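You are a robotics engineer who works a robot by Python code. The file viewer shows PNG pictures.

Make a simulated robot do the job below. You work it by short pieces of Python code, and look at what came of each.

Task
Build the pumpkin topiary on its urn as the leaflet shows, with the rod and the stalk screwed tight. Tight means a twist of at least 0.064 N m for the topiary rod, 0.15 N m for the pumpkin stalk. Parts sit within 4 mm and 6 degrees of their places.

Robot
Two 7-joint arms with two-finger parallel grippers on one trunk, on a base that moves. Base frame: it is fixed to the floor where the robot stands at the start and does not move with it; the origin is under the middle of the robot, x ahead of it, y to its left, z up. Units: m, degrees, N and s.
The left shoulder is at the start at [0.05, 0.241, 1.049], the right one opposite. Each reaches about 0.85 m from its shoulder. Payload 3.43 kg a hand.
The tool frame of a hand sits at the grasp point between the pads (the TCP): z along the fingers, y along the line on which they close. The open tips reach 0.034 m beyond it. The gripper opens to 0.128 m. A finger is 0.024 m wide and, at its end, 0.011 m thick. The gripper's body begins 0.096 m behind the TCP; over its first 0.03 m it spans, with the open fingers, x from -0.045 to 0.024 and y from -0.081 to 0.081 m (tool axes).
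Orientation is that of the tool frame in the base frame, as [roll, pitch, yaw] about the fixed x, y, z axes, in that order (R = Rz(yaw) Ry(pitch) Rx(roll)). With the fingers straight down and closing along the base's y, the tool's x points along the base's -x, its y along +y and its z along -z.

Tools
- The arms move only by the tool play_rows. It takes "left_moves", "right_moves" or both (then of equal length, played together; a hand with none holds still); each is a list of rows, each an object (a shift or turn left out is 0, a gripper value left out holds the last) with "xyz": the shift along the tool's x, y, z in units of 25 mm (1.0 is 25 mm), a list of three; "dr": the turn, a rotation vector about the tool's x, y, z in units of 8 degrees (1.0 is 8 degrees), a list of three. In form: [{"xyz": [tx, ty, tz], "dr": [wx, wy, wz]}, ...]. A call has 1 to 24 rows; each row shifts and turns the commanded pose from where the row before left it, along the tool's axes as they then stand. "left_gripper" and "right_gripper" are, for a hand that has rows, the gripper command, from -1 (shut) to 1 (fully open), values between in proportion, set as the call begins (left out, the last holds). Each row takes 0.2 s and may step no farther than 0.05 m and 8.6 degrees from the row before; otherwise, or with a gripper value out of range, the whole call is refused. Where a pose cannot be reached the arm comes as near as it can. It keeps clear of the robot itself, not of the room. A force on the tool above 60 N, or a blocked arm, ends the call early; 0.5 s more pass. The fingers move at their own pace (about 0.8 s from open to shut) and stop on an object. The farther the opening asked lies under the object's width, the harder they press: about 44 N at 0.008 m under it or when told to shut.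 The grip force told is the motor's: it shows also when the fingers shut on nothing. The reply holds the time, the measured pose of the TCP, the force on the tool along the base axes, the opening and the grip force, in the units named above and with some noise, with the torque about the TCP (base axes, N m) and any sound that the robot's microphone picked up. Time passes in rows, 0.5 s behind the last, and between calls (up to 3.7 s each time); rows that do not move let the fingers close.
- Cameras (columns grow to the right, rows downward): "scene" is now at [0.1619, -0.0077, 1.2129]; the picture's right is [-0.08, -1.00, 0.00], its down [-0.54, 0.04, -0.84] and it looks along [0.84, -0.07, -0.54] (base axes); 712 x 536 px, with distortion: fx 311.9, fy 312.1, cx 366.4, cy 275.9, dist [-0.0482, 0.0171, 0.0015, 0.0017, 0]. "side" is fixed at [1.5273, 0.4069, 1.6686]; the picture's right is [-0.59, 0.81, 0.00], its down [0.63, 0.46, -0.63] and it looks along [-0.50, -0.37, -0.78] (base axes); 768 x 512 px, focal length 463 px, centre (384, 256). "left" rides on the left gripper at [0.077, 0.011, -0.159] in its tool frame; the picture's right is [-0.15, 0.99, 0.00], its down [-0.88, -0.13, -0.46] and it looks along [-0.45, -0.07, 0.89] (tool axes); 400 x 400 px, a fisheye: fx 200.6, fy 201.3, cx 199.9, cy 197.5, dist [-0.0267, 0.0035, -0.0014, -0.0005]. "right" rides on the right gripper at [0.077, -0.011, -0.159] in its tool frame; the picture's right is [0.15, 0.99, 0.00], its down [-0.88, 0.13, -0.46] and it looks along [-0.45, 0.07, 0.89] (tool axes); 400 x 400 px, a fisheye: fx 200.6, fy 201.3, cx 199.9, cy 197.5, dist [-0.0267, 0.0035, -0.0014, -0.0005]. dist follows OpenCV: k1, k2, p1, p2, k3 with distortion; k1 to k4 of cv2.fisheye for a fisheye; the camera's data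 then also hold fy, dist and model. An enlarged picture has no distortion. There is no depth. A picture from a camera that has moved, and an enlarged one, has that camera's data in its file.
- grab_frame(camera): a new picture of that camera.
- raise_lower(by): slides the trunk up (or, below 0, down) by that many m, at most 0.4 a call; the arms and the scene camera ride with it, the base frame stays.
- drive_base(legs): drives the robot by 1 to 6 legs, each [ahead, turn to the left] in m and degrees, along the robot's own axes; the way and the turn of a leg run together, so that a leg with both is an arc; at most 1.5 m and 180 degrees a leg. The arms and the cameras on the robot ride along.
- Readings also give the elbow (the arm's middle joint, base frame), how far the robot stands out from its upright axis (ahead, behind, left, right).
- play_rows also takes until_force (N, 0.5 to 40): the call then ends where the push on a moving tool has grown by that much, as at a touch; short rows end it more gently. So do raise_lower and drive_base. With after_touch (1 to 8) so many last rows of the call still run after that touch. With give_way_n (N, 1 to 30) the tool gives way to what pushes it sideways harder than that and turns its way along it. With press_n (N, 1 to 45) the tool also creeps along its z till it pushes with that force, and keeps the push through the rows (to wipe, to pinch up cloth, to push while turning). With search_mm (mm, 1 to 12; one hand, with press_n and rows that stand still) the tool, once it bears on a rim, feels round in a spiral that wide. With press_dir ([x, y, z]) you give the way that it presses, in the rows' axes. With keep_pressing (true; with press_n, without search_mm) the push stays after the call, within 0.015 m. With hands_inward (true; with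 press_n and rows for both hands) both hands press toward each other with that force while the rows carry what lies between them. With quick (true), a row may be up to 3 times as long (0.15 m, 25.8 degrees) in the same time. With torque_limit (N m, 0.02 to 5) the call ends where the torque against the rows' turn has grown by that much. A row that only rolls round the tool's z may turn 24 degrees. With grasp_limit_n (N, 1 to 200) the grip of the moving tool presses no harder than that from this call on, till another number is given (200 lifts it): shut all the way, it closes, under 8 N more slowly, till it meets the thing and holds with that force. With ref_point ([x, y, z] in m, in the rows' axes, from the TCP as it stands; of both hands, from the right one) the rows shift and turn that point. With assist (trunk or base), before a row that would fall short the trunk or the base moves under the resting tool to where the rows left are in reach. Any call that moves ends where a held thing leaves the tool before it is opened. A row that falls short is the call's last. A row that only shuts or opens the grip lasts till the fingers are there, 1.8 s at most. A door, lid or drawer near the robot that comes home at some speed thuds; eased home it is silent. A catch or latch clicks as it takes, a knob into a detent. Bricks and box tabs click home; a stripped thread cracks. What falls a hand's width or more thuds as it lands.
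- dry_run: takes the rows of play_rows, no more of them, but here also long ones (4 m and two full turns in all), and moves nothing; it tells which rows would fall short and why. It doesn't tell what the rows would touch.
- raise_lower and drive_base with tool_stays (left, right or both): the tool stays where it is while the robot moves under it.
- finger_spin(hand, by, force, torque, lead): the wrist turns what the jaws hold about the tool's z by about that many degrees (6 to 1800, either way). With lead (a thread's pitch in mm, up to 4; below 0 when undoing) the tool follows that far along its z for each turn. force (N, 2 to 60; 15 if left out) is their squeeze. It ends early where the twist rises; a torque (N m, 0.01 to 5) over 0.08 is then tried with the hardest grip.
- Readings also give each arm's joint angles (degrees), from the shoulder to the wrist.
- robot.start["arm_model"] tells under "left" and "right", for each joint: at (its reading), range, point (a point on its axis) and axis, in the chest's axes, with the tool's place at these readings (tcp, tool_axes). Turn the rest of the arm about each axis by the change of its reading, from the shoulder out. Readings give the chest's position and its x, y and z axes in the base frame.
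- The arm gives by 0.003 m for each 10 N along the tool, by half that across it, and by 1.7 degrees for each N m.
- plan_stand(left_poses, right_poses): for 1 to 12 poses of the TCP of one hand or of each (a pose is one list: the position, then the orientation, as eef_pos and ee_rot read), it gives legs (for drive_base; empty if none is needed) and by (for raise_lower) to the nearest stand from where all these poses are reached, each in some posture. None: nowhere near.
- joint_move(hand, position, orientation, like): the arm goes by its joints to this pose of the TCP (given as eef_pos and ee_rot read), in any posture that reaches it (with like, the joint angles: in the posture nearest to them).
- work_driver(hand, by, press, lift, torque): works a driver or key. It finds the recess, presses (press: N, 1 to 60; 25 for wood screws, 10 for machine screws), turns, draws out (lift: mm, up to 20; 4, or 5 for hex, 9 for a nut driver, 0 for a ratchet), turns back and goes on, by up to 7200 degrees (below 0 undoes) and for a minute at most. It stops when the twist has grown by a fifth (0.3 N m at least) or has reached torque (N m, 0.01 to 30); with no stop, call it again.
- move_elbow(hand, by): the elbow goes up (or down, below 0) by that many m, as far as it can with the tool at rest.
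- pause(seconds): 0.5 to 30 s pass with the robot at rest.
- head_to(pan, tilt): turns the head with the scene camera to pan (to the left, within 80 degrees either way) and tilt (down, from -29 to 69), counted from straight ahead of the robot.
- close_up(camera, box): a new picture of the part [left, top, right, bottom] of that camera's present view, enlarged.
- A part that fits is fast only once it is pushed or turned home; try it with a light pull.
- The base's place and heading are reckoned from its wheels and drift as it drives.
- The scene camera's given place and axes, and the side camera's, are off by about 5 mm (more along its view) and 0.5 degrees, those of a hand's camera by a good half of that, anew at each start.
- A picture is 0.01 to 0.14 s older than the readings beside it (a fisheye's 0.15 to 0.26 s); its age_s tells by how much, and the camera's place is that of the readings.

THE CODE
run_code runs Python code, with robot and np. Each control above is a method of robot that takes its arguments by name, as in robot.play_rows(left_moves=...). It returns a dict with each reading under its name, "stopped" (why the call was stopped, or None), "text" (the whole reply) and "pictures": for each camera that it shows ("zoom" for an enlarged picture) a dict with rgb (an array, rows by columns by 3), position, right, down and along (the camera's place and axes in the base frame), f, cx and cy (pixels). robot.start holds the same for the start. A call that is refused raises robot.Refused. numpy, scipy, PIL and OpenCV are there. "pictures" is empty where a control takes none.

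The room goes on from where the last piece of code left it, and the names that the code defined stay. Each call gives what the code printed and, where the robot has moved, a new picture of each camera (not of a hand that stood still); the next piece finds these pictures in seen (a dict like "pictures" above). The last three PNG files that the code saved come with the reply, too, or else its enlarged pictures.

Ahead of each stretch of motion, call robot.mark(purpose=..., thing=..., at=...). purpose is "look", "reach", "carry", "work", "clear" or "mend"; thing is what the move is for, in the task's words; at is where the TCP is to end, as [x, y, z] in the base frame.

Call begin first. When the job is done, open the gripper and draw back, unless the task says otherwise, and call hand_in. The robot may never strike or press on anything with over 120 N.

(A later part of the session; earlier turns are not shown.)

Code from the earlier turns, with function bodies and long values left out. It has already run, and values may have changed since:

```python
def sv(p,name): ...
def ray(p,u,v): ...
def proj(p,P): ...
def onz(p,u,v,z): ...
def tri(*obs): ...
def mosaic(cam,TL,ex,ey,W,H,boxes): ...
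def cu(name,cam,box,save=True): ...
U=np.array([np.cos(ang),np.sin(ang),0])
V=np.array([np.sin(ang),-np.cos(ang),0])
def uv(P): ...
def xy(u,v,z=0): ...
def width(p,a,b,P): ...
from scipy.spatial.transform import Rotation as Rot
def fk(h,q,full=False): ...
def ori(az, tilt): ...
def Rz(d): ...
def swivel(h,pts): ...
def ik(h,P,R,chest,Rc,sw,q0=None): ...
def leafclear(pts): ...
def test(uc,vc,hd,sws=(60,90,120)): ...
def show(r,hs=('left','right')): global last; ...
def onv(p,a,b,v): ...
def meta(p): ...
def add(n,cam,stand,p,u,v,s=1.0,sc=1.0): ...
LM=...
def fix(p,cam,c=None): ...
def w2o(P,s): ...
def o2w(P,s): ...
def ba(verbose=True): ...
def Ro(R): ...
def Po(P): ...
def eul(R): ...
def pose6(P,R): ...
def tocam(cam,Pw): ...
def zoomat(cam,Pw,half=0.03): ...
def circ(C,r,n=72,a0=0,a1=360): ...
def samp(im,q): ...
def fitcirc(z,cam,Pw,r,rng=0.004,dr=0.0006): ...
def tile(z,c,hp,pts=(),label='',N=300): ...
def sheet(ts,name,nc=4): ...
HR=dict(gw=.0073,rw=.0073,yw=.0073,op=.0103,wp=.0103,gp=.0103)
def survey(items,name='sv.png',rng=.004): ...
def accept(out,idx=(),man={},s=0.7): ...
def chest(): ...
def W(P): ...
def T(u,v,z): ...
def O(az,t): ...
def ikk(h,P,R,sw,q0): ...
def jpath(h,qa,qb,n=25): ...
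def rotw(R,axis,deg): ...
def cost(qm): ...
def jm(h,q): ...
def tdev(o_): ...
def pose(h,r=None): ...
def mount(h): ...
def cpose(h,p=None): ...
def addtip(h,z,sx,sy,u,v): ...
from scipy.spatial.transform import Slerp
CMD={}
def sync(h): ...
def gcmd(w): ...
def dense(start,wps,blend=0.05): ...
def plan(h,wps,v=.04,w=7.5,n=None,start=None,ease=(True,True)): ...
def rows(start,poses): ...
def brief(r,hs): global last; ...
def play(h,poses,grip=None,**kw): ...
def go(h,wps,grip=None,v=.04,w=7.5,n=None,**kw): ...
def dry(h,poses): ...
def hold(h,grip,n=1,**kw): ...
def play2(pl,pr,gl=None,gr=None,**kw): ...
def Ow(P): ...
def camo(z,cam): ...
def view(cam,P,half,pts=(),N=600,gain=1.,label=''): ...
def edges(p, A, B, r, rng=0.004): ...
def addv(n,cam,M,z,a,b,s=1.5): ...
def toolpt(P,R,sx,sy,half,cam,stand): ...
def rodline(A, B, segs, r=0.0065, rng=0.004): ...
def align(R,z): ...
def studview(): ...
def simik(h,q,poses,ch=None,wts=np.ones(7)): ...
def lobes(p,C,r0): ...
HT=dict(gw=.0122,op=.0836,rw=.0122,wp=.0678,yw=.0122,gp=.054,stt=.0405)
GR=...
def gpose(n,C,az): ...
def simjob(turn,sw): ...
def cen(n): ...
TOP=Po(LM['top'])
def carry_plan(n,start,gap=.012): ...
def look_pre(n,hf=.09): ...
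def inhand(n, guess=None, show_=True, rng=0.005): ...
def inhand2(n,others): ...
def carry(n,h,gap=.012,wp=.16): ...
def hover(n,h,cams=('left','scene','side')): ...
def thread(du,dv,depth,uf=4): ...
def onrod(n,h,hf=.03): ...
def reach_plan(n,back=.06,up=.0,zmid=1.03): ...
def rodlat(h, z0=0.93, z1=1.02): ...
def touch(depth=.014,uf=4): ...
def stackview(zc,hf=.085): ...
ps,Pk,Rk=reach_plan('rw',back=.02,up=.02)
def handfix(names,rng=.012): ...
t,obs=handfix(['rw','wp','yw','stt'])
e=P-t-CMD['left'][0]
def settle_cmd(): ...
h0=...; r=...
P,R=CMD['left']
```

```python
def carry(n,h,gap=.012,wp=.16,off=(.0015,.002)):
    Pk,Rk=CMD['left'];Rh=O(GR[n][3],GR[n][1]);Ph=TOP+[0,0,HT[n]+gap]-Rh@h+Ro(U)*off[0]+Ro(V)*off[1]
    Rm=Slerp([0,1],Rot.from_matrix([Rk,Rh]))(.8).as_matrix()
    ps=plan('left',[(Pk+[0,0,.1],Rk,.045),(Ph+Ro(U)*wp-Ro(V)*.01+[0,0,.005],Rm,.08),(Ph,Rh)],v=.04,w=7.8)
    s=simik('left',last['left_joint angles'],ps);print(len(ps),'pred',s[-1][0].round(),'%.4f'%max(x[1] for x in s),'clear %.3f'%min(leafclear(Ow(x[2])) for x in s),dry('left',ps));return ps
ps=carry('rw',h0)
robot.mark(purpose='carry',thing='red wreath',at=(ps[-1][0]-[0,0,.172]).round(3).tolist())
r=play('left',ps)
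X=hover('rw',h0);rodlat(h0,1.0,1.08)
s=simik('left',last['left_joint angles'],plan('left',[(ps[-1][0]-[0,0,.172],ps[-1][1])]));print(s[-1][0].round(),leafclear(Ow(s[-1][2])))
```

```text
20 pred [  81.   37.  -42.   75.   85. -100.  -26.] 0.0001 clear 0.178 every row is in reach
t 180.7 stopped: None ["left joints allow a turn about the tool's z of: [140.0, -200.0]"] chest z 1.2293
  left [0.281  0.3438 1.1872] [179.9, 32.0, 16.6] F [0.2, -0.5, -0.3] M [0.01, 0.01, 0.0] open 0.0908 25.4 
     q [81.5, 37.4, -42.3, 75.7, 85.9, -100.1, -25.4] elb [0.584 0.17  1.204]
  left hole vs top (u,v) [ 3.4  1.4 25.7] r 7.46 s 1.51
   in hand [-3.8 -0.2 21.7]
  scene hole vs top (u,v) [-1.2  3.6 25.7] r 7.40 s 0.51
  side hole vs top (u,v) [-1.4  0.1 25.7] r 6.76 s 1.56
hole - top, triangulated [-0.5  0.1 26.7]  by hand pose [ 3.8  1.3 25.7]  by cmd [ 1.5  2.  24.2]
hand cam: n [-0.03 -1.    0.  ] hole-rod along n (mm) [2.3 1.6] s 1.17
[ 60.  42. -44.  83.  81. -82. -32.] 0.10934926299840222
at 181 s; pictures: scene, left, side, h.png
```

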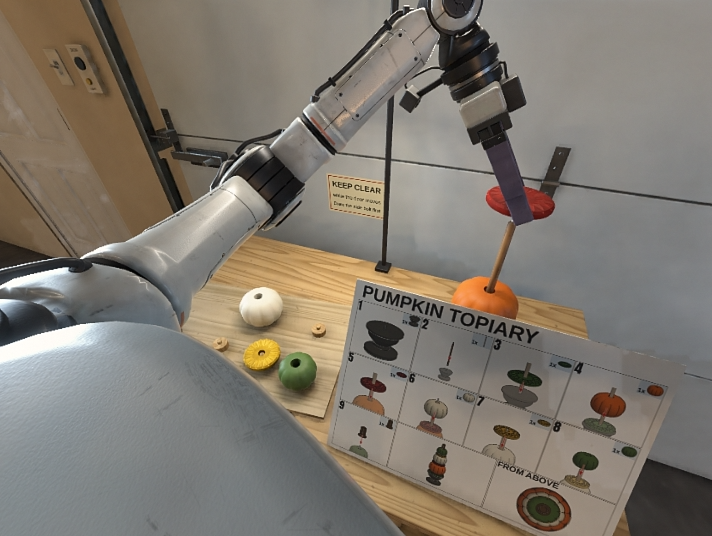

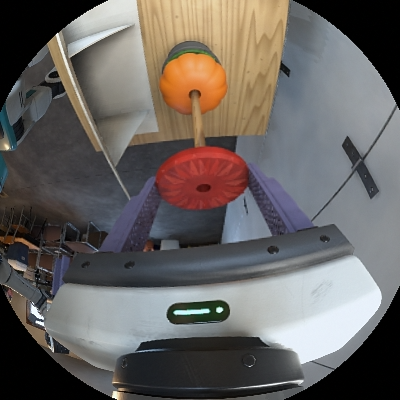

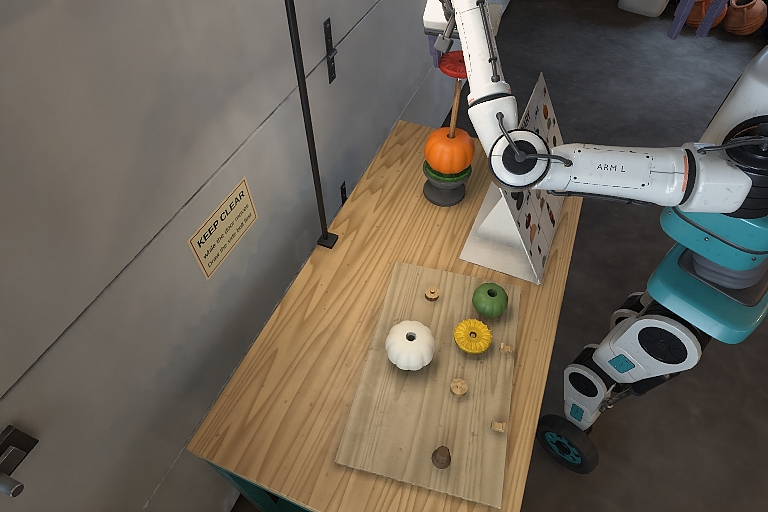

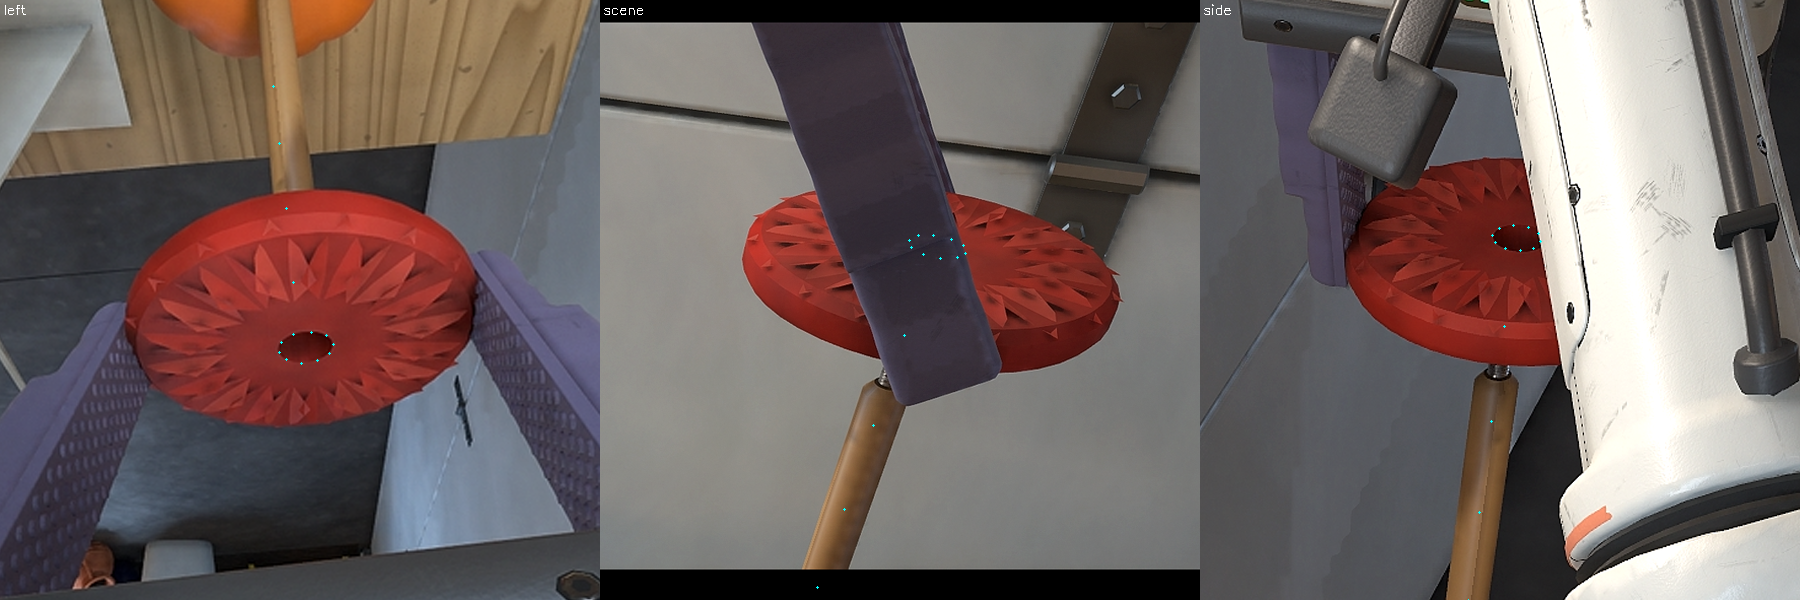

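```python
def lower(n,zt,h,above=.009):
    P0,R0_=CMD['left'];Plo=P0.copy();Plo[2]=zt-(R0_@h)[2]+above
    if Plo[2]<P0[2]-.002:
        ps=plan('left',[(Plo,R0_)],v=.014);s=simik('left',last['left_joint angles'],ps);cl=leafclear(Ow(s[-1][2]));assert cl>.08,cl
        r=play('left',ps)
        if r['stopped'] or np.linalg.norm(r['left_ft_force'])>10: return r
    r=touch(.016);P,R=cpose('left');print('top of part',W(P+R@h),zt);return r
r=thread(-.0003,.001,.045)
if not r['stopped'] and np.linalg.norm(r['left_ft_force'])<5:
    r=lower('rw',.9848+HT['rw'],h0)
stackview(.985)
```

```text
t 182.8 stopped: None ["left joints allow a turn about the tool's z of: [140.0, -200.0]"] chest z 1.2293
  left [0.2797 0.3446 1.1419] [-179.9, 32.0, 16.8] F [1.6, -0.5, -0.3] M [0.0, -0.02, -0.02] open 0.0908 25.7 
     q [75.2, 39.2, -42.3, 79.3, 84.7, -95.8, -26.2] elb [0.595 0.165 1.182]
t 185.4 stopped: None ["left joints allow a turn about the tool's z of: [140.0, -200.0]"] chest z 1.2292
  left [0.2792 0.3458 1.0231] [180.0, 32.0, 16.7] F [0.8, 0.3, -0.3] M [-0.04, 0.0, 0.04] open 0.0908 25.4 
     q [61.2, 42.2, -44.9, 83.0, 81.4, -82.8, -30.8] elb [0.615 0.145 1.125]
t 187.6 stopped: stopped in row 8 (left hand): the force on the tool changed by as much as was asked; the commanded pose now lies on the row's line, as far along as the tool got ["left joints allow a turn about the tool's z of: [140.0, -220.0]", "stopped in row 8 (left hand): the force on the tool changed by as much as was asked; the commanded pose now lies on the row's line, as far along as the tool got"] chest z 1.2292
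  left [0.2802 0.3463 1.013 ] [179.6, 32.2, 16.7] F [0.5, -0.1, 1.0] M [-0.01, -0.01, 0.01] open 0.0908 25.7 
     q [59.7, 42.6, -44.8, 83.5, 80.9, -81.4, -31.3] elb [0.621 0.144 1.12 ]
top of part [0.2668 0.3476 0.9957] 0.997
at 188 s; pictures: scene, left, side, h.png
```

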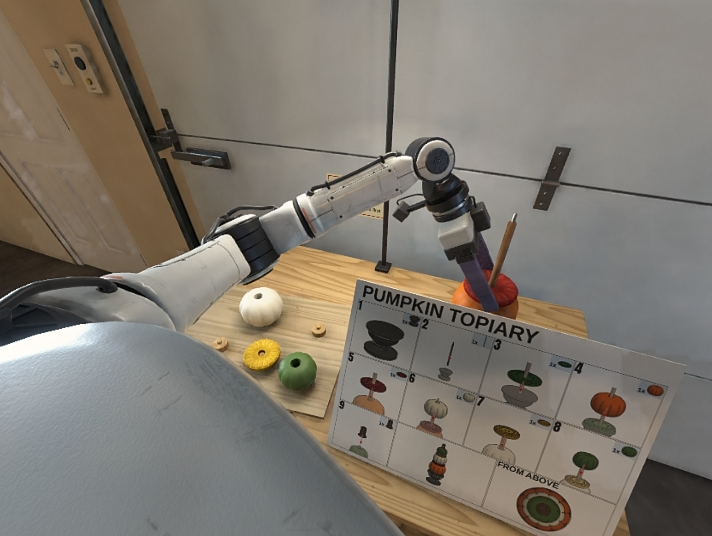

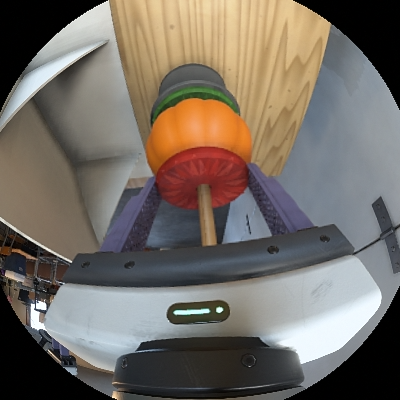

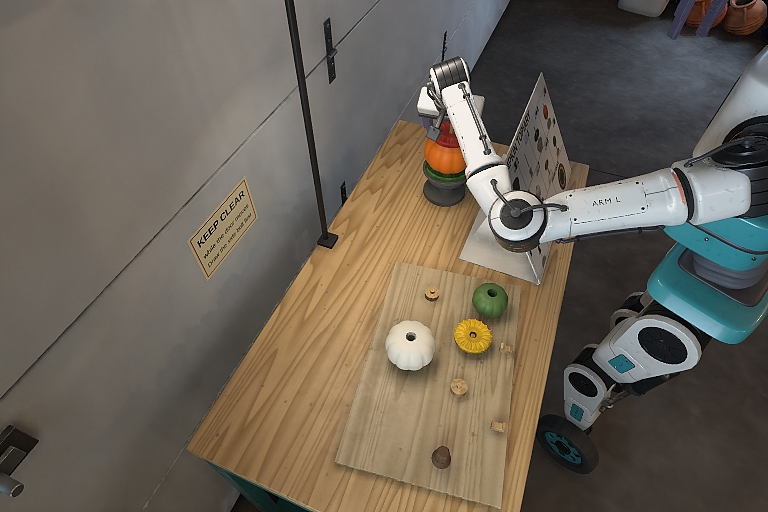

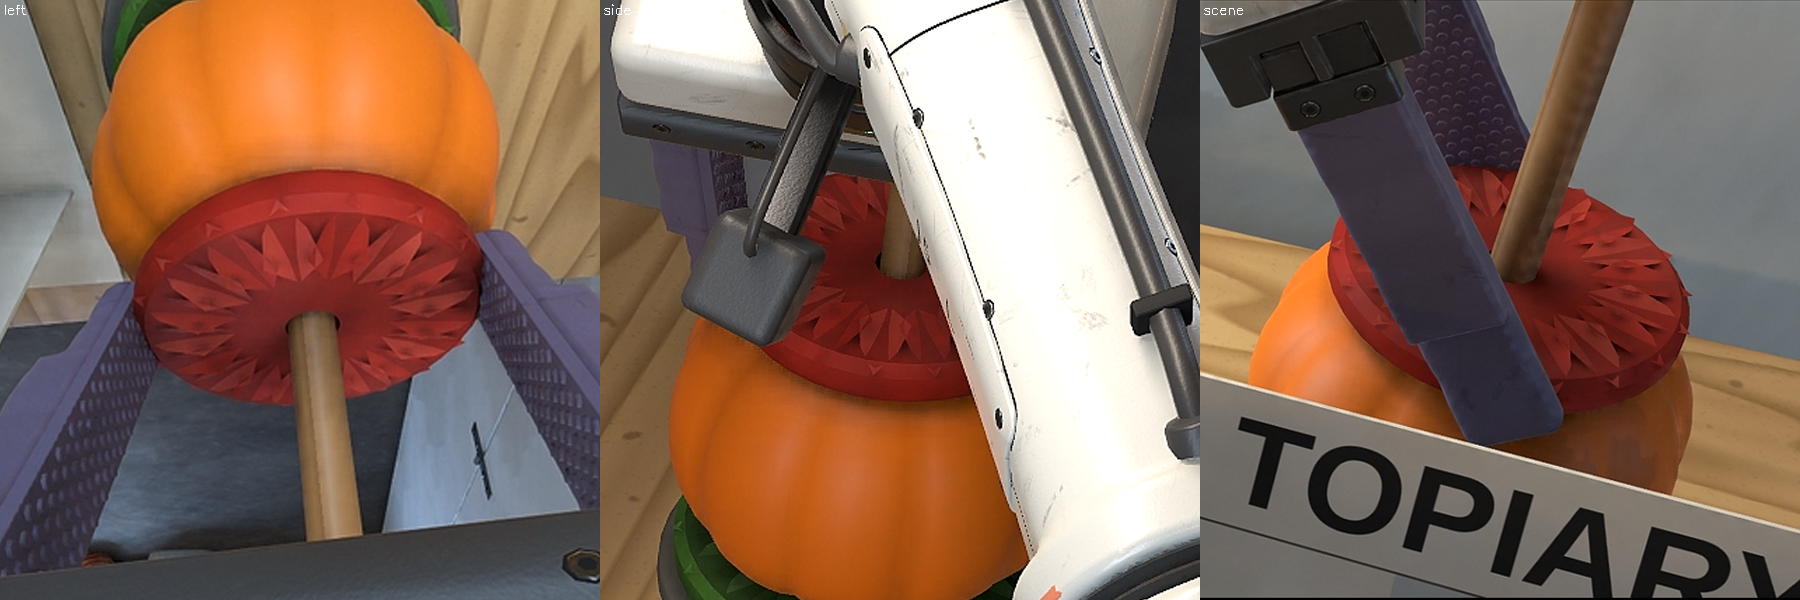

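```python
def groovepts(C,r,a0): return [C+r*Ro(np.cos(np.radians(a))*U+np.sin(np.radians(a))*V) for a in a0+36*np.arange(10)]
sheet([view('side',cen('wp'),.06,groovepts(cen('wp'),.0475,10.4))[0],view('side',cen('gp'),.05,groovepts(cen('gp'),.036,10.4),gain=1.3)[0],view('side',Po(LM['stt']),.025,[Po(LM['stt'])+.0088*Ro(np.cos(np.radians(a))*U+np.sin(np.radians(a))*V) for a in -7.6+45*np.arange(8)],gain=2)[0]],'h.png',3)
for az in(100.4,136.4):
    GR['wp']=(az,32,.020,172.4)
    ps,Pk,Rk=reach_plan('wp',back=.05,zmid=1.05)
    s=simik('left',last['left_joint angles'],ps+[(Pk,Rk)]);print(s[-1][0].round())
    s2=simik('left',s[-1][0],carry_plan('wp',(Pk,Rk)));print(s2[-1][0].round(),max(x[1] for x in s2))
```

```text
18 pred [ 14. 120. -74. 113. 127.   3. -17.] 0.0002 clear 0.120 every row is in reach
[  0. 112. -63. 106. 131.   6. -19.]
[-40. 147.  36.  74. 156. -61. -46.] 0.00011856668034317916
16 pred [ 45. 111. -90.  89. 156. -37. -86.] 0.0000 clear 0.120 every row is in reach
[ 45. 104. -93.  86. 156. -32. -87.]
[-41. 146.  39.  74. 154. -61. -44.] 0.00014721491863464912
at 188 s; pictures: scene, side, h.png
```

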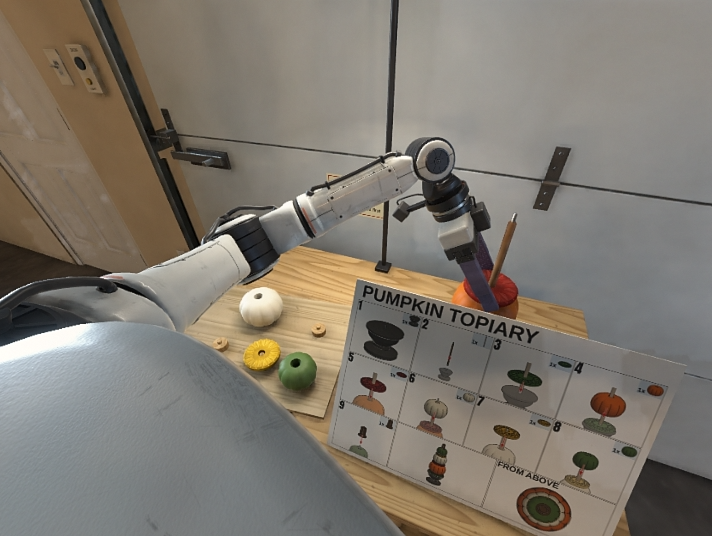

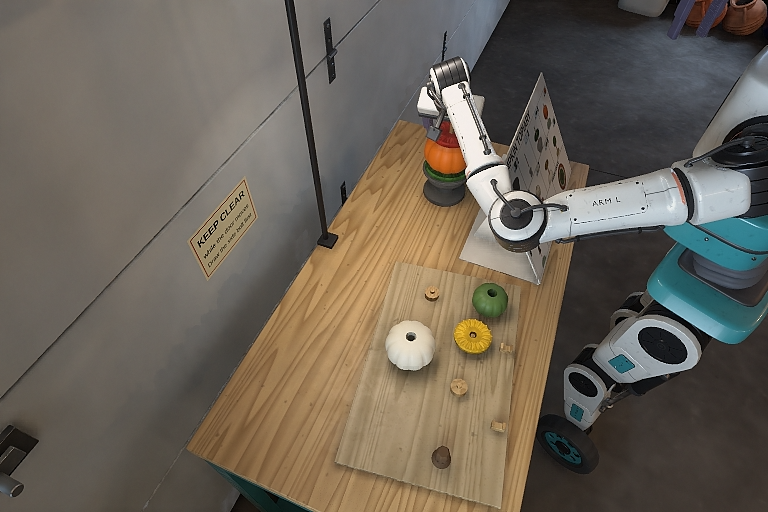

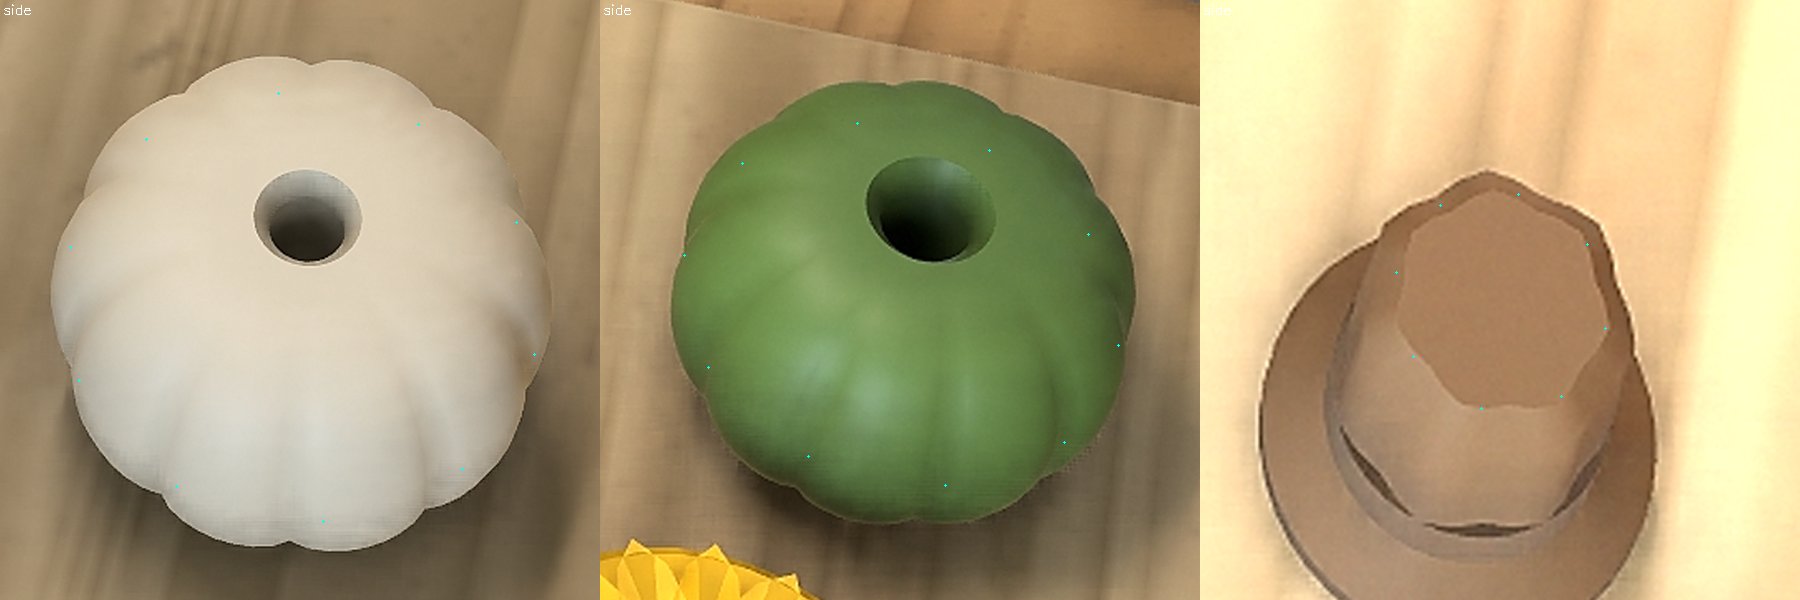

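```python
GR['wp']=(142.5,32,.020,172.4)
def jreach(n,back=.05,up=.02,j1=108,out=(.05,.05)):
    P0,R0_=CMD['left'];Pk,Rk=gpose(n,cen(n),GR[n][0]);pre=Pk-Rk[:,2]*back+[0,0,up]
    ps=plan('left',[(P0-R0_[:,2]*out[0]+Ro(U)*out[1],R0_)],v=.035);qa=simik('left',last['left_joint angles'],ps)[-1][0]
    cand=[ikk('left',pre,Rk,sw,[100,110,-115,100,100,-50,-30]) for sw in range(70,131,5)];qb=min((c[0] for c in cand if c[1]<.02 and c[0][2]>-135),key=lambda q:abs(q[0]-j1))
    o_,dev,sk=jpath('left',qa,qb,7);print(qa.round(),qb.round(),'dev %.3f tdev %.3f sink %.3f'%(dev,tdev(o_),sk),[W(p[0]).round(2) for p in o_])
    s=simik('left',qb,plan('left',[(Pk,Rk)],start=(pre,Rk))+carry_plan(n,(Pk,Rk)));print('after carry',s[-1][0].round(),max(x[1] for x in s))
    return ps,qb,pre,Pk,Rk
ps,qb,pre,Pk,Rk=jreach('wp')
```

```text
[ 59.  53. -39.  88.  89. -87. -35.] [ 111.  118. -117.   86.  110.  -65.  -66.] dev 0.101 tdev 0.101 sink 0.000 [array([0.36, 0.34, 1.05]), array([0.43, 0.37, 1.06]), array([0.52, 0.38, 1.06]), array([0.61, 0.37, 1.05]), array([0.69, 0.34, 1.02]), array([0.75, 0.3 , 0.98]), array([0.78, 0.24, 0.92])]
after carry [113.  45. -94.  74. 117. -78. -27.] 3.241649800222727e-05
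at 188 s; pictures: none, as the robot has not moved
```

```python
robot.mark(purpose='clear',thing='red wreath',at=ps[-1][0].round(3).tolist())
r=play('left',[CMD['left']]*3+ps,grip=.12)
def jgo(P,R,q):
    p=pose6(P,R);r=robot.joint_move(hand='left',position=p[:3],orientation=p[3:],like=[float(x) for x in q]);brief(r,['left']);CMD['left']=(P,R);return r
robot.mark(purpose='reach',thing='white pumpkin',at=Pk.round(3).tolist())
r=jgo(pre,Rk,qb)
t,obs=handfix(['wp','yw','gp','stt']);P,R=cpose('left');print(W(P),W(pre))
```

```text
t 190.0 stopped: None ["left joints allow a turn about the tool's z of: [130.0, -200.0]"] chest z 1.2292
  left [0.3574 0.3444 1.055 ] [179.5, 32.0, 16.4] F [0.2, -0.4, 0.5] M [0.0, -0.01, 0.0] open 0.1196 0.0 
     q [59.4, 52.8, -39.2, 87.6, 88.3, -87.3, -34.9] elb [0.67  0.125 1.143]
t 192.7 stopped: None [] chest z 1.2293
  left [0.7767 0.244  0.9227] [-180.0, 32.1, 48.9] F [0.1, 0.5, -1.3] M [0.03, 0.02, -0.03] open 0.1196 0.1 
     q [108.1, 117.2, -116.6, 85.5, 112.4, -63.8, -67.1] elb [ 0.833 -0.123  1.181]
Traceback (most recent call last):
  File "code69", line 7, in <module>
    t,obs=handfix(['wp','yw','gp','stt']);P,R=cpose('left');print(W(P),W(pre))
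          ~~~~~~~^^^^^^^^^^^^^^^^^^^^^^^^
  File "code63", line 5, in handfix
    z=zoomat('left',LM[n],.025);C,rr,s=fitcirc(z,'left',LM[n],HR[n],rng if n!='stt' else .005);C,rr,s=fitcirc(z,'left',Ow(C),HR[n],.002);p=fix(z,'left');d=C-p['position'];D=np.linalg.norm(d);d/=D;M=np.eye(3)-np.outer(d,d)
                                       ~~~~~~~^^^^^^^^^^^^^^^^^^^^^^^^^^^^^^^^^^^^^^^^^^^^^^^^
  File "code21", line 14, in fitcirc
    p=fix(z,cam);P=tocam(cam,Pw);im=gaussian_filter(np.sqrt(np.asarray(z['rgb'],float)+5),(.7,.7,0))
  File "code19", line 19, in fix
    B=np.stack([p['right'],p['down'],p['along']],1);B2=B@Rot.from_rotvec(c[3:]).as_matrix()
                ~^^^^^^^^^
TypeError: 'NoneType' object is not subscriptable
at 193 s; pictures: scene, left, side, 602_zoom.png, 604_zoom.png, 606_zoom.png
```

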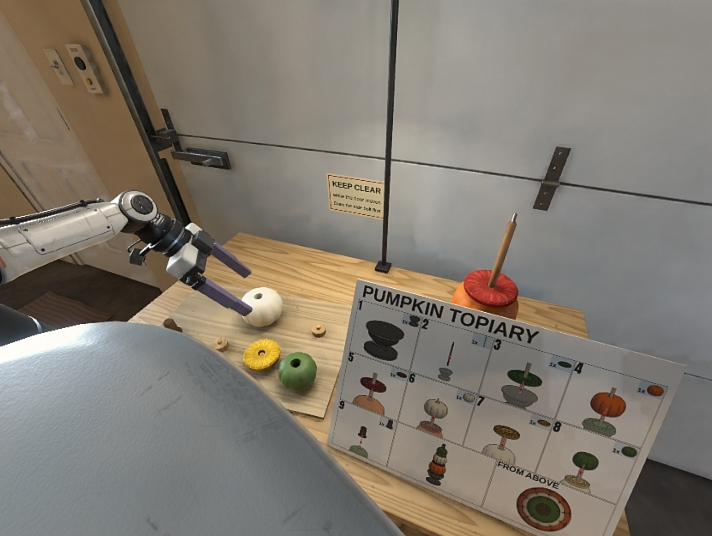

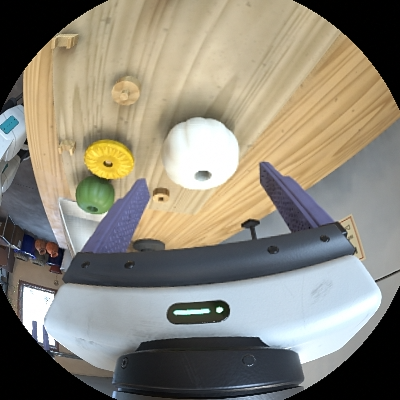

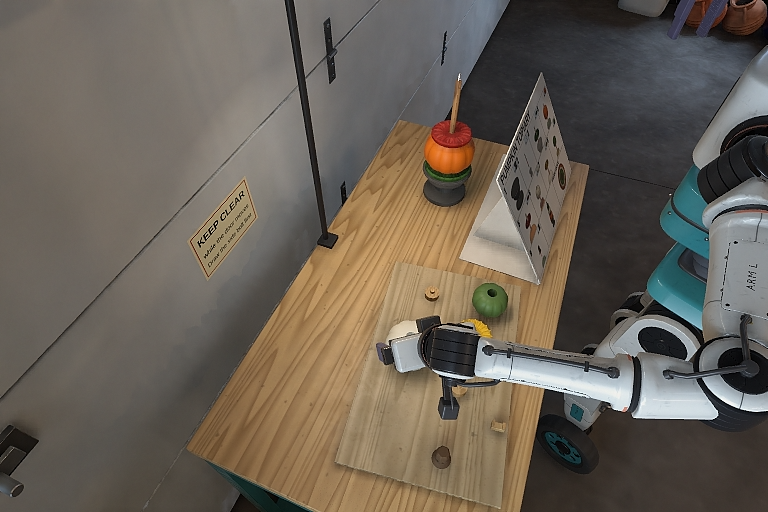

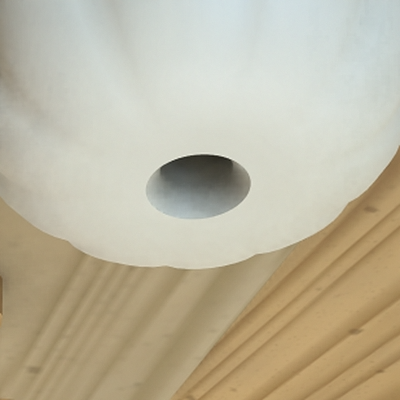

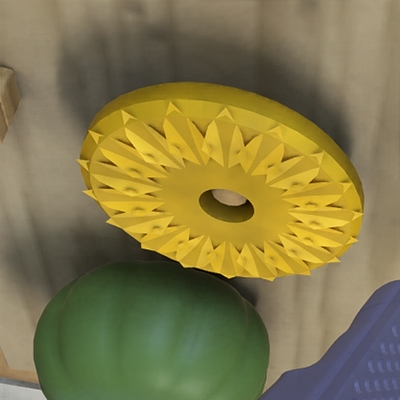

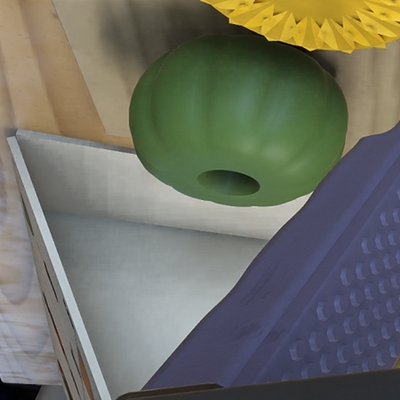

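```python
t,obs=handfix(['wp','yw','gp']);P,R=cpose('left');print(W(P),W(pre))
assert np.linalg.norm(t)<.006
settle_cmd()
r=go('left',[(Pk,Rk)],v=.016)
assert np.linalg.norm(r['left_ft_force'])<4
r=hold('left',0,grasp_limit_n=35)
h0,up0=inhand2('wp',['yw'])
nom=np.array([0,0,GR['wp'][2]])+up0*HT['wp']/2;print('nominal',nom*1e3)
assert .088<r['left_opening']<.102 and np.linalg.norm(h0-nom)<.004
ps=carry('wp',h0)
robot.mark(purpose='carry',thing='white pumpkin',at=(ps[-1][0]-[0,0,.161]).round(3).tolist())
r=play('left',ps)
X=hover('wp',h0);rodlat(h0,1.01,1.06)
```

```text
wp [ 0.1  0.1 -0.2] r 10.27 s 1.65
  yw [-0.1  0.1  0.1] r 7.35 s 2.05
  gp [-0.  -0.2  0.1] r 10.24 s 1.44
parts lie off by (u,v,z mm) [ 1.5 -0.9 -2.6]
[0.7784 0.2448 0.9226] [0.7773 0.244  0.9234]
t 194.4 stopped: None ["left joints allow a turn about the tool's z of: [100.0, -260.0]"] chest z 1.2293
  left [0.7561 0.2586 0.8611] [180.0, 31.9, 49.0] F [-0.6, 1.1, 0.1] M [-0.01, 0.05, -0.01] open 0.1196 0.1 
     q [112.6, 111.5, -133.0, 81.8, 117.3, -52.1, -70.8] elb [ 0.828 -0.092  1.18 ]
t 195.5 stopped: None ["left joints allow a turn about the tool's z of: [100.0, -260.0]"] chest z 1.2293
  left [0.7563 0.2584 0.8606] [180.0, 31.9, 49.0] F [-0.6, -0.3, -0.3] M [-0.03, 0.01, 0.0] open 0.0933 25.2 
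     q [112.6, 111.5, -133.1, 81.8, 117.3, -52.0, -70.9] elb [ 0.828 -0.092  1.18 ]
  yw [ 0.1  0.  -0.1] r 7.41 s 1.94
  wp [-0.1  0.   0.1] r 10.39 s 1.72
parts lie off by (u,v,z mm) [ 0.1 -0.7 -0.9]
hole in hand [-17.9  -0.5  -7.5] planned [-17.7  -0.4  -7.6] r 10.52 s 1.72
nominal [-17.8998   0.0254  -8.789 ]
19 pred [111.  45. -90.  74. 115. -80. -26.] 0.0000 clear 0.282 every row is in reach
t 199.8 stopped: None ["left joints allow a turn about the tool's z of: [150.0, -220.0]"] chest z 1.2292
  left [0.2751 0.345  1.2088] [179.7, 31.7, 18.9] F [-0.5, 0.8, -1.8] M [0.03, -0.04, -0.01] open 0.0933 35.0 
     q [111.4, 44.8, -90.9, 74.2, 115.1, -79.0, -26.4] elb [0.623 0.148 1.316]
  left hole vs top (u,v) [ 1.3  1.6 79.8] r 10.52 s 1.24
   in hand [-17.9  -0.3  -7.5]
  scene hole vs top (u,v) [-0.5  1.5 79.8] r 10.47 s 0.63
  side hole vs top (u,v) [-3.2  0.6 79.8] r 10.51 s 1.30
hole - top, triangulated [-0.5 -0.1 80.7]  by hand pose [ 1.3  1.4 79.8]  by cmd [ 1.5  2.  79.8]
hand cam: n [-0.07 -1.    0.  ] hole-rod along n (mm) [1.3 1. ] s 3.38
at 200 s; pictures: scene, left, side, hf.png, h.png
```

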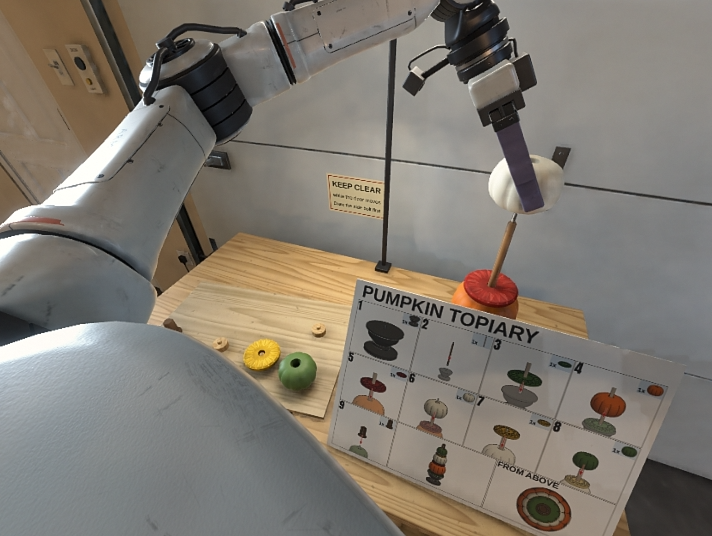

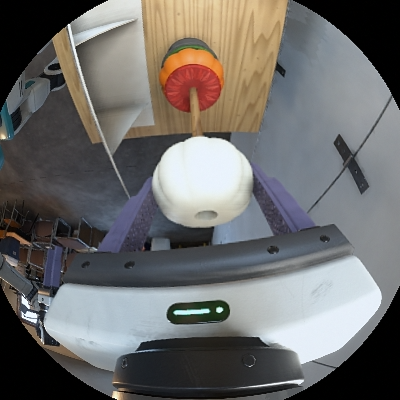

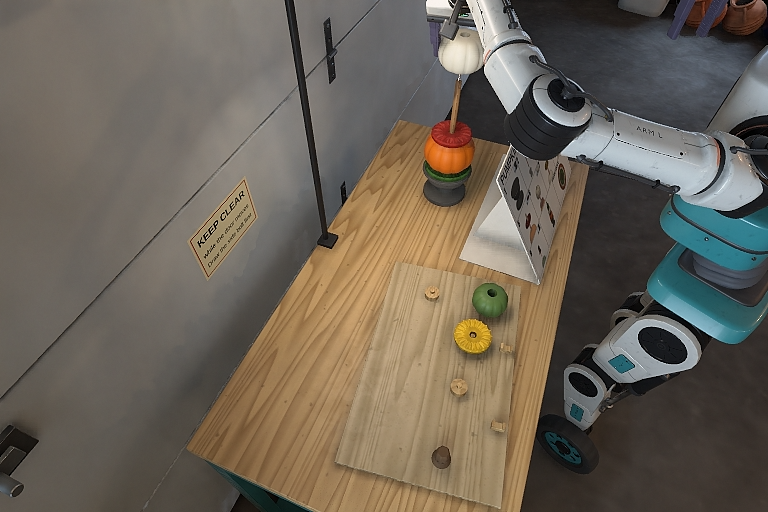

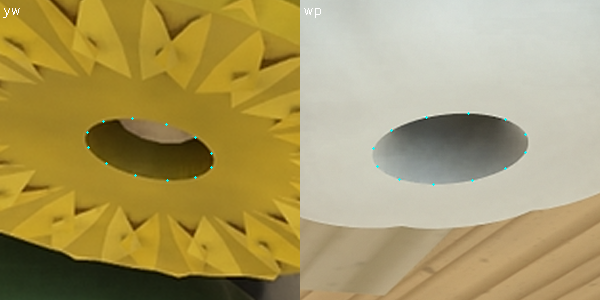

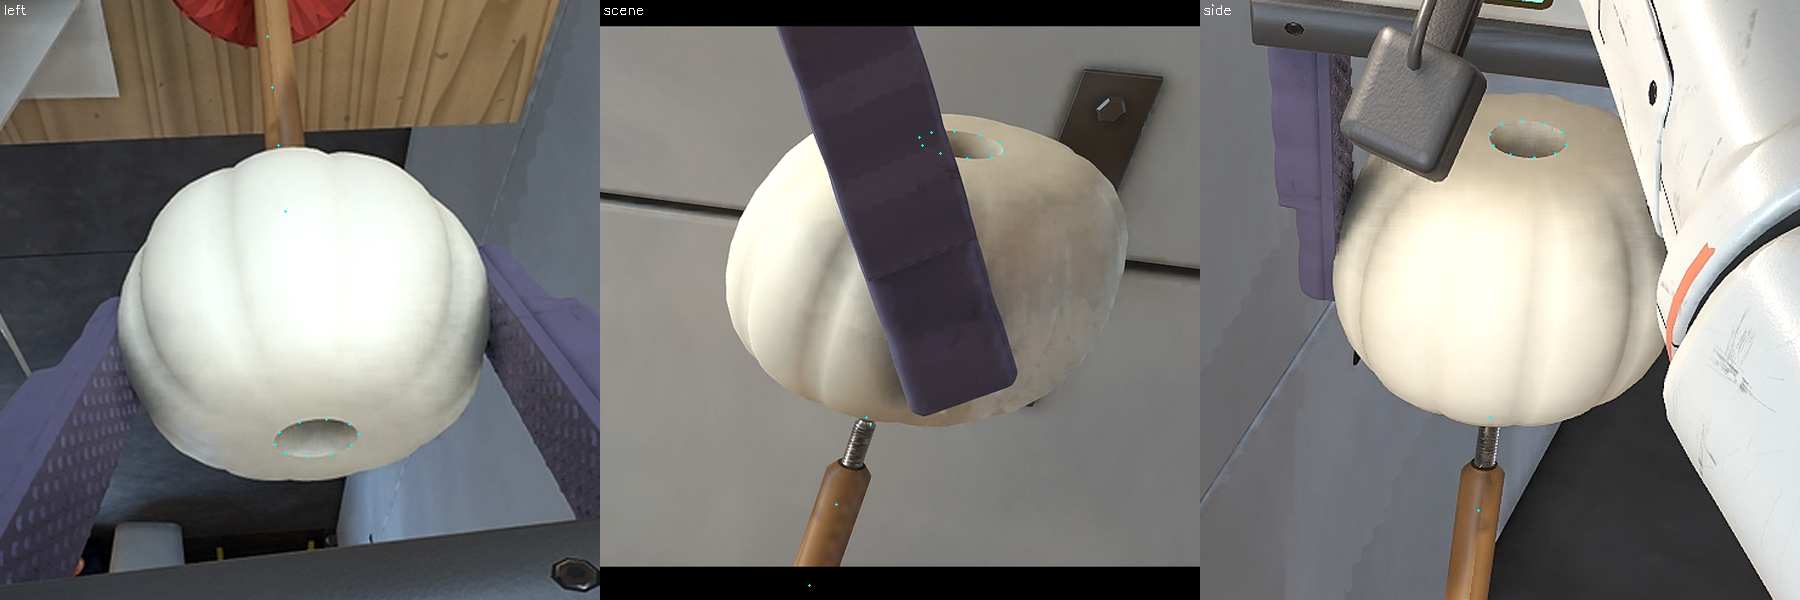

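```python
r=thread(.0006,.0007,.05)
if not r['stopped'] and np.linalg.norm(r['left_ft_force'])<5:
    r=lower('wp',.9965+HT['wp'],h0,.007)
stackview(1.03)
GR['yw']=(105,30,.027,165)
ps,Pk,Rk=reach_plan('yw',back=.02,up=.02,zmid=1.05)
s=simik('left',last['left_joint angles'],ps+[(Pk,Rk)]);print(s[-1][0].round())
s2=simik('left',s[-1][0],carry_plan('yw',(Pk,Rk)));print(s2[-1][0].round(),max(x[1] for x in s2))
GR['yw']=(140,30,.027,165)
ps,Pk,Rk=reach_plan('yw',back=.02,up=.02,zmid=1.05)
s=simik('left',last['left_joint angles'],ps+[(Pk,Rk)]);print(s[-1][0].round())
s2=simik('left',s[-1][0],carry_plan('yw',(Pk,Rk)));print(s2[-1][0].round(),max(x[1] for x in s2))
```

```text
t 202.2 stopped: None ["left joints allow a turn about the tool's z of: [140.0, -220.0]"] chest z 1.2292
  left [0.2766 0.3451 1.1598] [-179.7, 32.0, 19.2] F [-1.0, -0.1, -0.3] M [-0.02, 0.05, -0.01] open 0.0933 34.3 
     q [106.0, 47.6, -91.0, 78.6, 112.9, -73.9, -26.6] elb [0.632 0.151 1.291]
t 204.4 stopped: None ["left joints allow a turn about the tool's z of: [140.0, -220.0]"] chest z 1.2288
  left [0.2771 0.346  1.0562] [-179.9, 31.9, 19.3] F [-2.7, 0.6, -0.2] M [-0.02, -0.01, -0.02] open 0.0933 34.5 
     q [97.2, 50.3, -96.0, 84.1, 109.3, -61.3, -28.3] elb [0.645 0.153 1.253]
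t 206.3 stopped: stopped in row 7 (left hand): the force on the tool changed by as much as was asked; the commanded pose now lies on the row's line, as far along as the tool got ["left joints allow a turn about the tool's z of: [140.0, -220.0]", "stopped in row 7 (left hand): the force on the tool changed by as much as was asked; the commanded pose now lies on the row's line, as far along as the tool got"] chest z 1.2293
  left [0.2772 0.3457 1.0476] [-179.9, 31.9, 19.2] F [-2.7, -1.2, 0.3] M [0.03, -0.07, 0.0] open 0.0933 34.8 
     q [96.2, 50.4, -95.9, 84.3, 108.8, -60.6, -28.5] elb [0.645 0.153 1.252]
top of part [0.2674 0.3467 1.0641] 1.0643
17 pred [  97.  139. -124.  134.   58.  -43.   13.] 0.0000 clear 0.196 every row is in reach
[ 102.  136. -134.  129.   51.  -40.   16.]
[105.  47. -82.  81. 105. -80. -14.] 3.1394823495701844e-05
16 pred [  97.  133. -119.  117.   98.  -49.  -50.] 0.0000 clear 0.196 every row is in reach
[ 100.  129. -127.  114.   96.  -43.  -50.]
[104.  46. -82.  81. 104. -81. -14.] 1.7315947159847345e-05
at 206 s; pictures: scene, left, side, h.png
```

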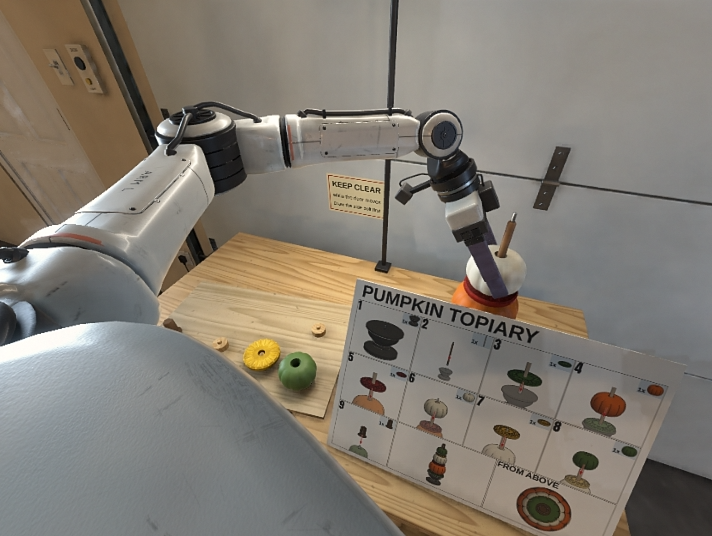

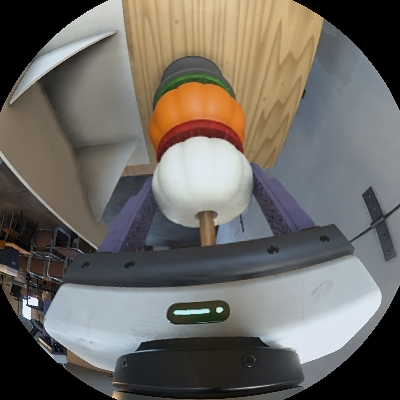

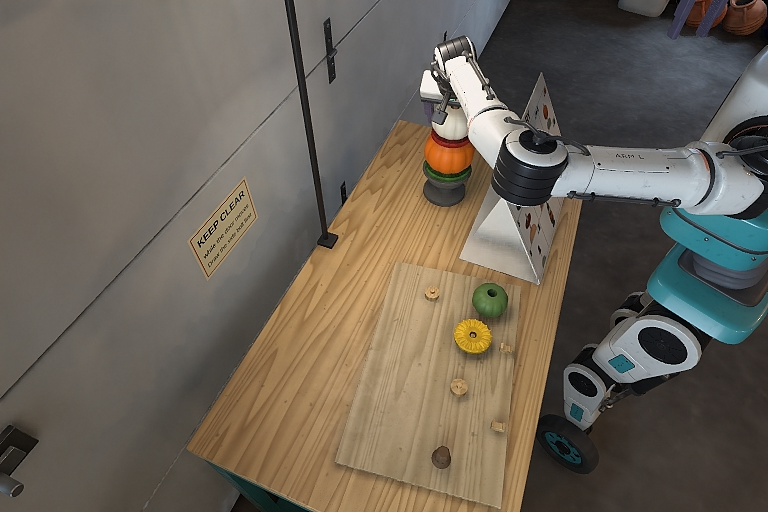

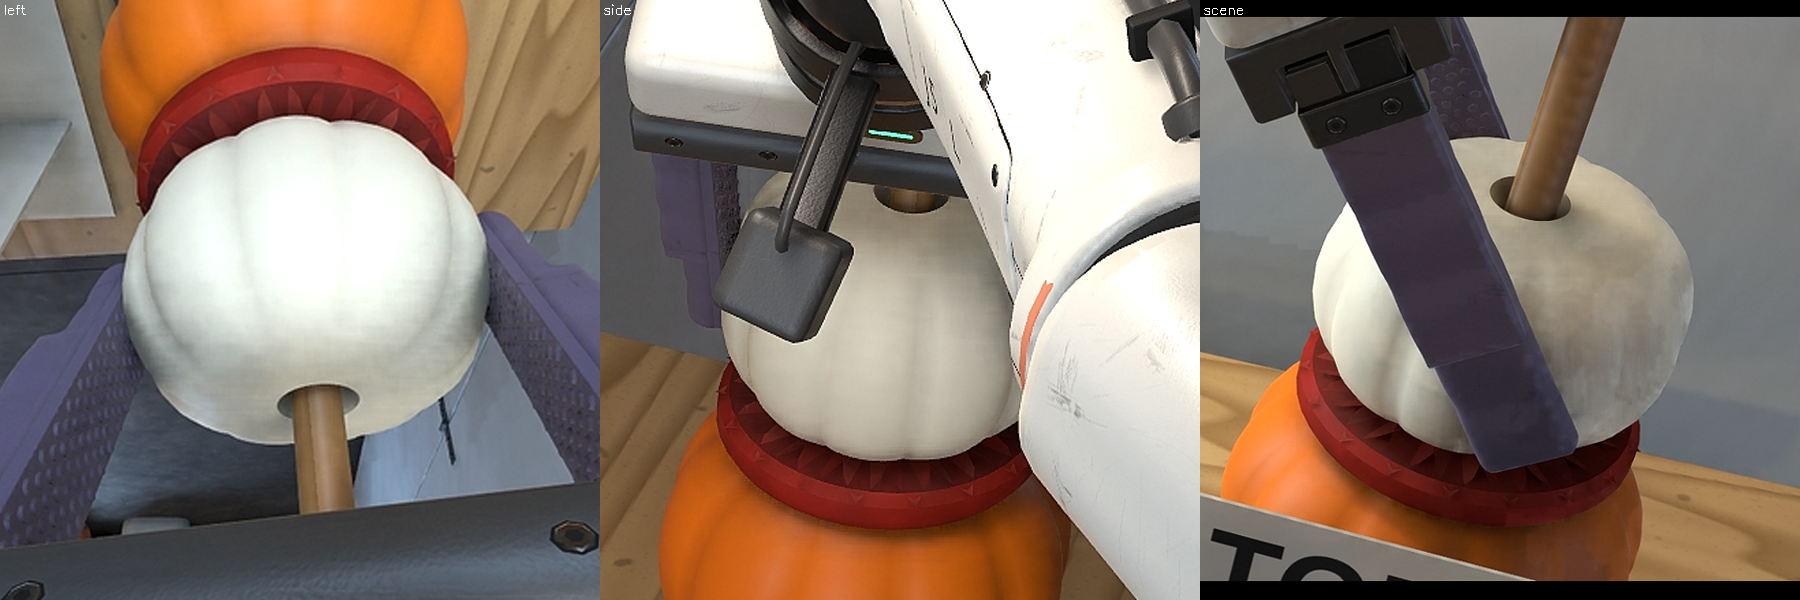

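```python
robot.mark(purpose='clear',thing='white pumpkin',at=ps[3][0].round(3).tolist())
r=hold('left',.108)
robot.mark(purpose='reach',thing='yellow wreath',at=Pk.round(3).tolist())
r=play('left',ps);assert not r['stopped']
t,obs=handfix(['yw','gp']);P,R=cpose('left');print(W(P),W(CMD['left'][0]))
d=Po(LM['yw'])-robot.grab_frame(camera='left')['pictures']['left']['position'];d/=np.linalg.norm(d);assert np.linalg.norm(t-d*(t@d))<.005
settle_cmd()
r=go('left',[(Pk,Rk)],grip=.092,v=.012)
assert np.linalg.norm(r['left_ft_force'])<4
r=hold('left',0,grasp_limit_n=30)
def inhand3(n):
    P,R=cpose('left');g=R.T@(Po(LM[n])+Ro(U)*.0011-Ro(V)*.0012-[0,0,.0007]-P);return inhand(n,g)
h0=inhand3('yw')
sheet([view(c,cen('yw'),.075,circ(Po(LM['yw']),.0074,12),gain=1.1)[0] for c in('left','scene')]+[view('side',TOP-[0,0,.16],.17,[TOP])[0]],'h.png',3)
```

```text
t 207.2 stopped: None ["left joints allow a turn about the tool's z of: [140.0, -220.0]"] chest z 1.2294
  left [0.2776 0.3462 1.049 ] [-179.8, 31.9, 19.2] F [0.7, -0.1, -0.2] M [0.0, -0.01, -0.01] open 0.1081 0.1 
     q [96.2, 50.4, -95.9, 84.2, 108.8, -60.6, -28.6] elb [0.645 0.153 1.252]
t 210.8 stopped: None ["left joints allow a turn about the tool's z of: [120.0, -270.0]"] chest z 1.2295
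  left [0.6913 0.1443 0.8887] [-179.9, 30.0, 51.4] F [0.0, -0.3, 0.6] M [-0.01, 0.02, 0.01] open 0.1081 0.1 
     q [96.5, 132.4, -119.0, 117.0, 98.4, -48.8, -49.9] elb [ 0.821 -0.212  1.197]
  yw [-0. -0.  0.] r 7.30 s 2.03
  gp [ 0.1  0.  -0.1] r 10.18 s 1.41
parts lie off by (u,v,z mm) [ 0.9  0.5 -3. ]
[0.6927 0.1437 0.8892] [0.6921 0.1431 0.8901]
t 212.2 stopped: None ["left joints allow a turn about the tool's z of: [120.0, -270.0]"] chest z 1.2295
  left [0.6834 0.1489 0.8512] [-179.9, 30.0, 51.4] F [-0.2, -0.1, -0.3] M [-0.02, 0.0, -0.04] open 0.0922 0.0 
     q [98.7, 128.5, -127.6, 113.8, 96.2, -42.0, -49.8] elb [ 0.827 -0.192  1.191]
t 213.4 stopped: None ["left joints allow a turn about the tool's z of: [120.0, -270.0]"] chest z 1.2295
  left [0.6834 0.1489 0.8512] [-179.9, 30.0, 51.4] F [0.1, -0.8, -0.8] M [-0.01, 0.01, -0.03] open 0.0725 28.3 
     q [98.7, 128.5, -127.6, 113.8, 96.2, -42.0, -49.8] elb [ 0.827 -0.192  1.191]
hole in hand [-4.4 -0.1 22.4] planned [-1.8  0.7 20.9] r 7.58 s 1.90
at 213 s; pictures: scene, left, side, hf.png, h.png
```

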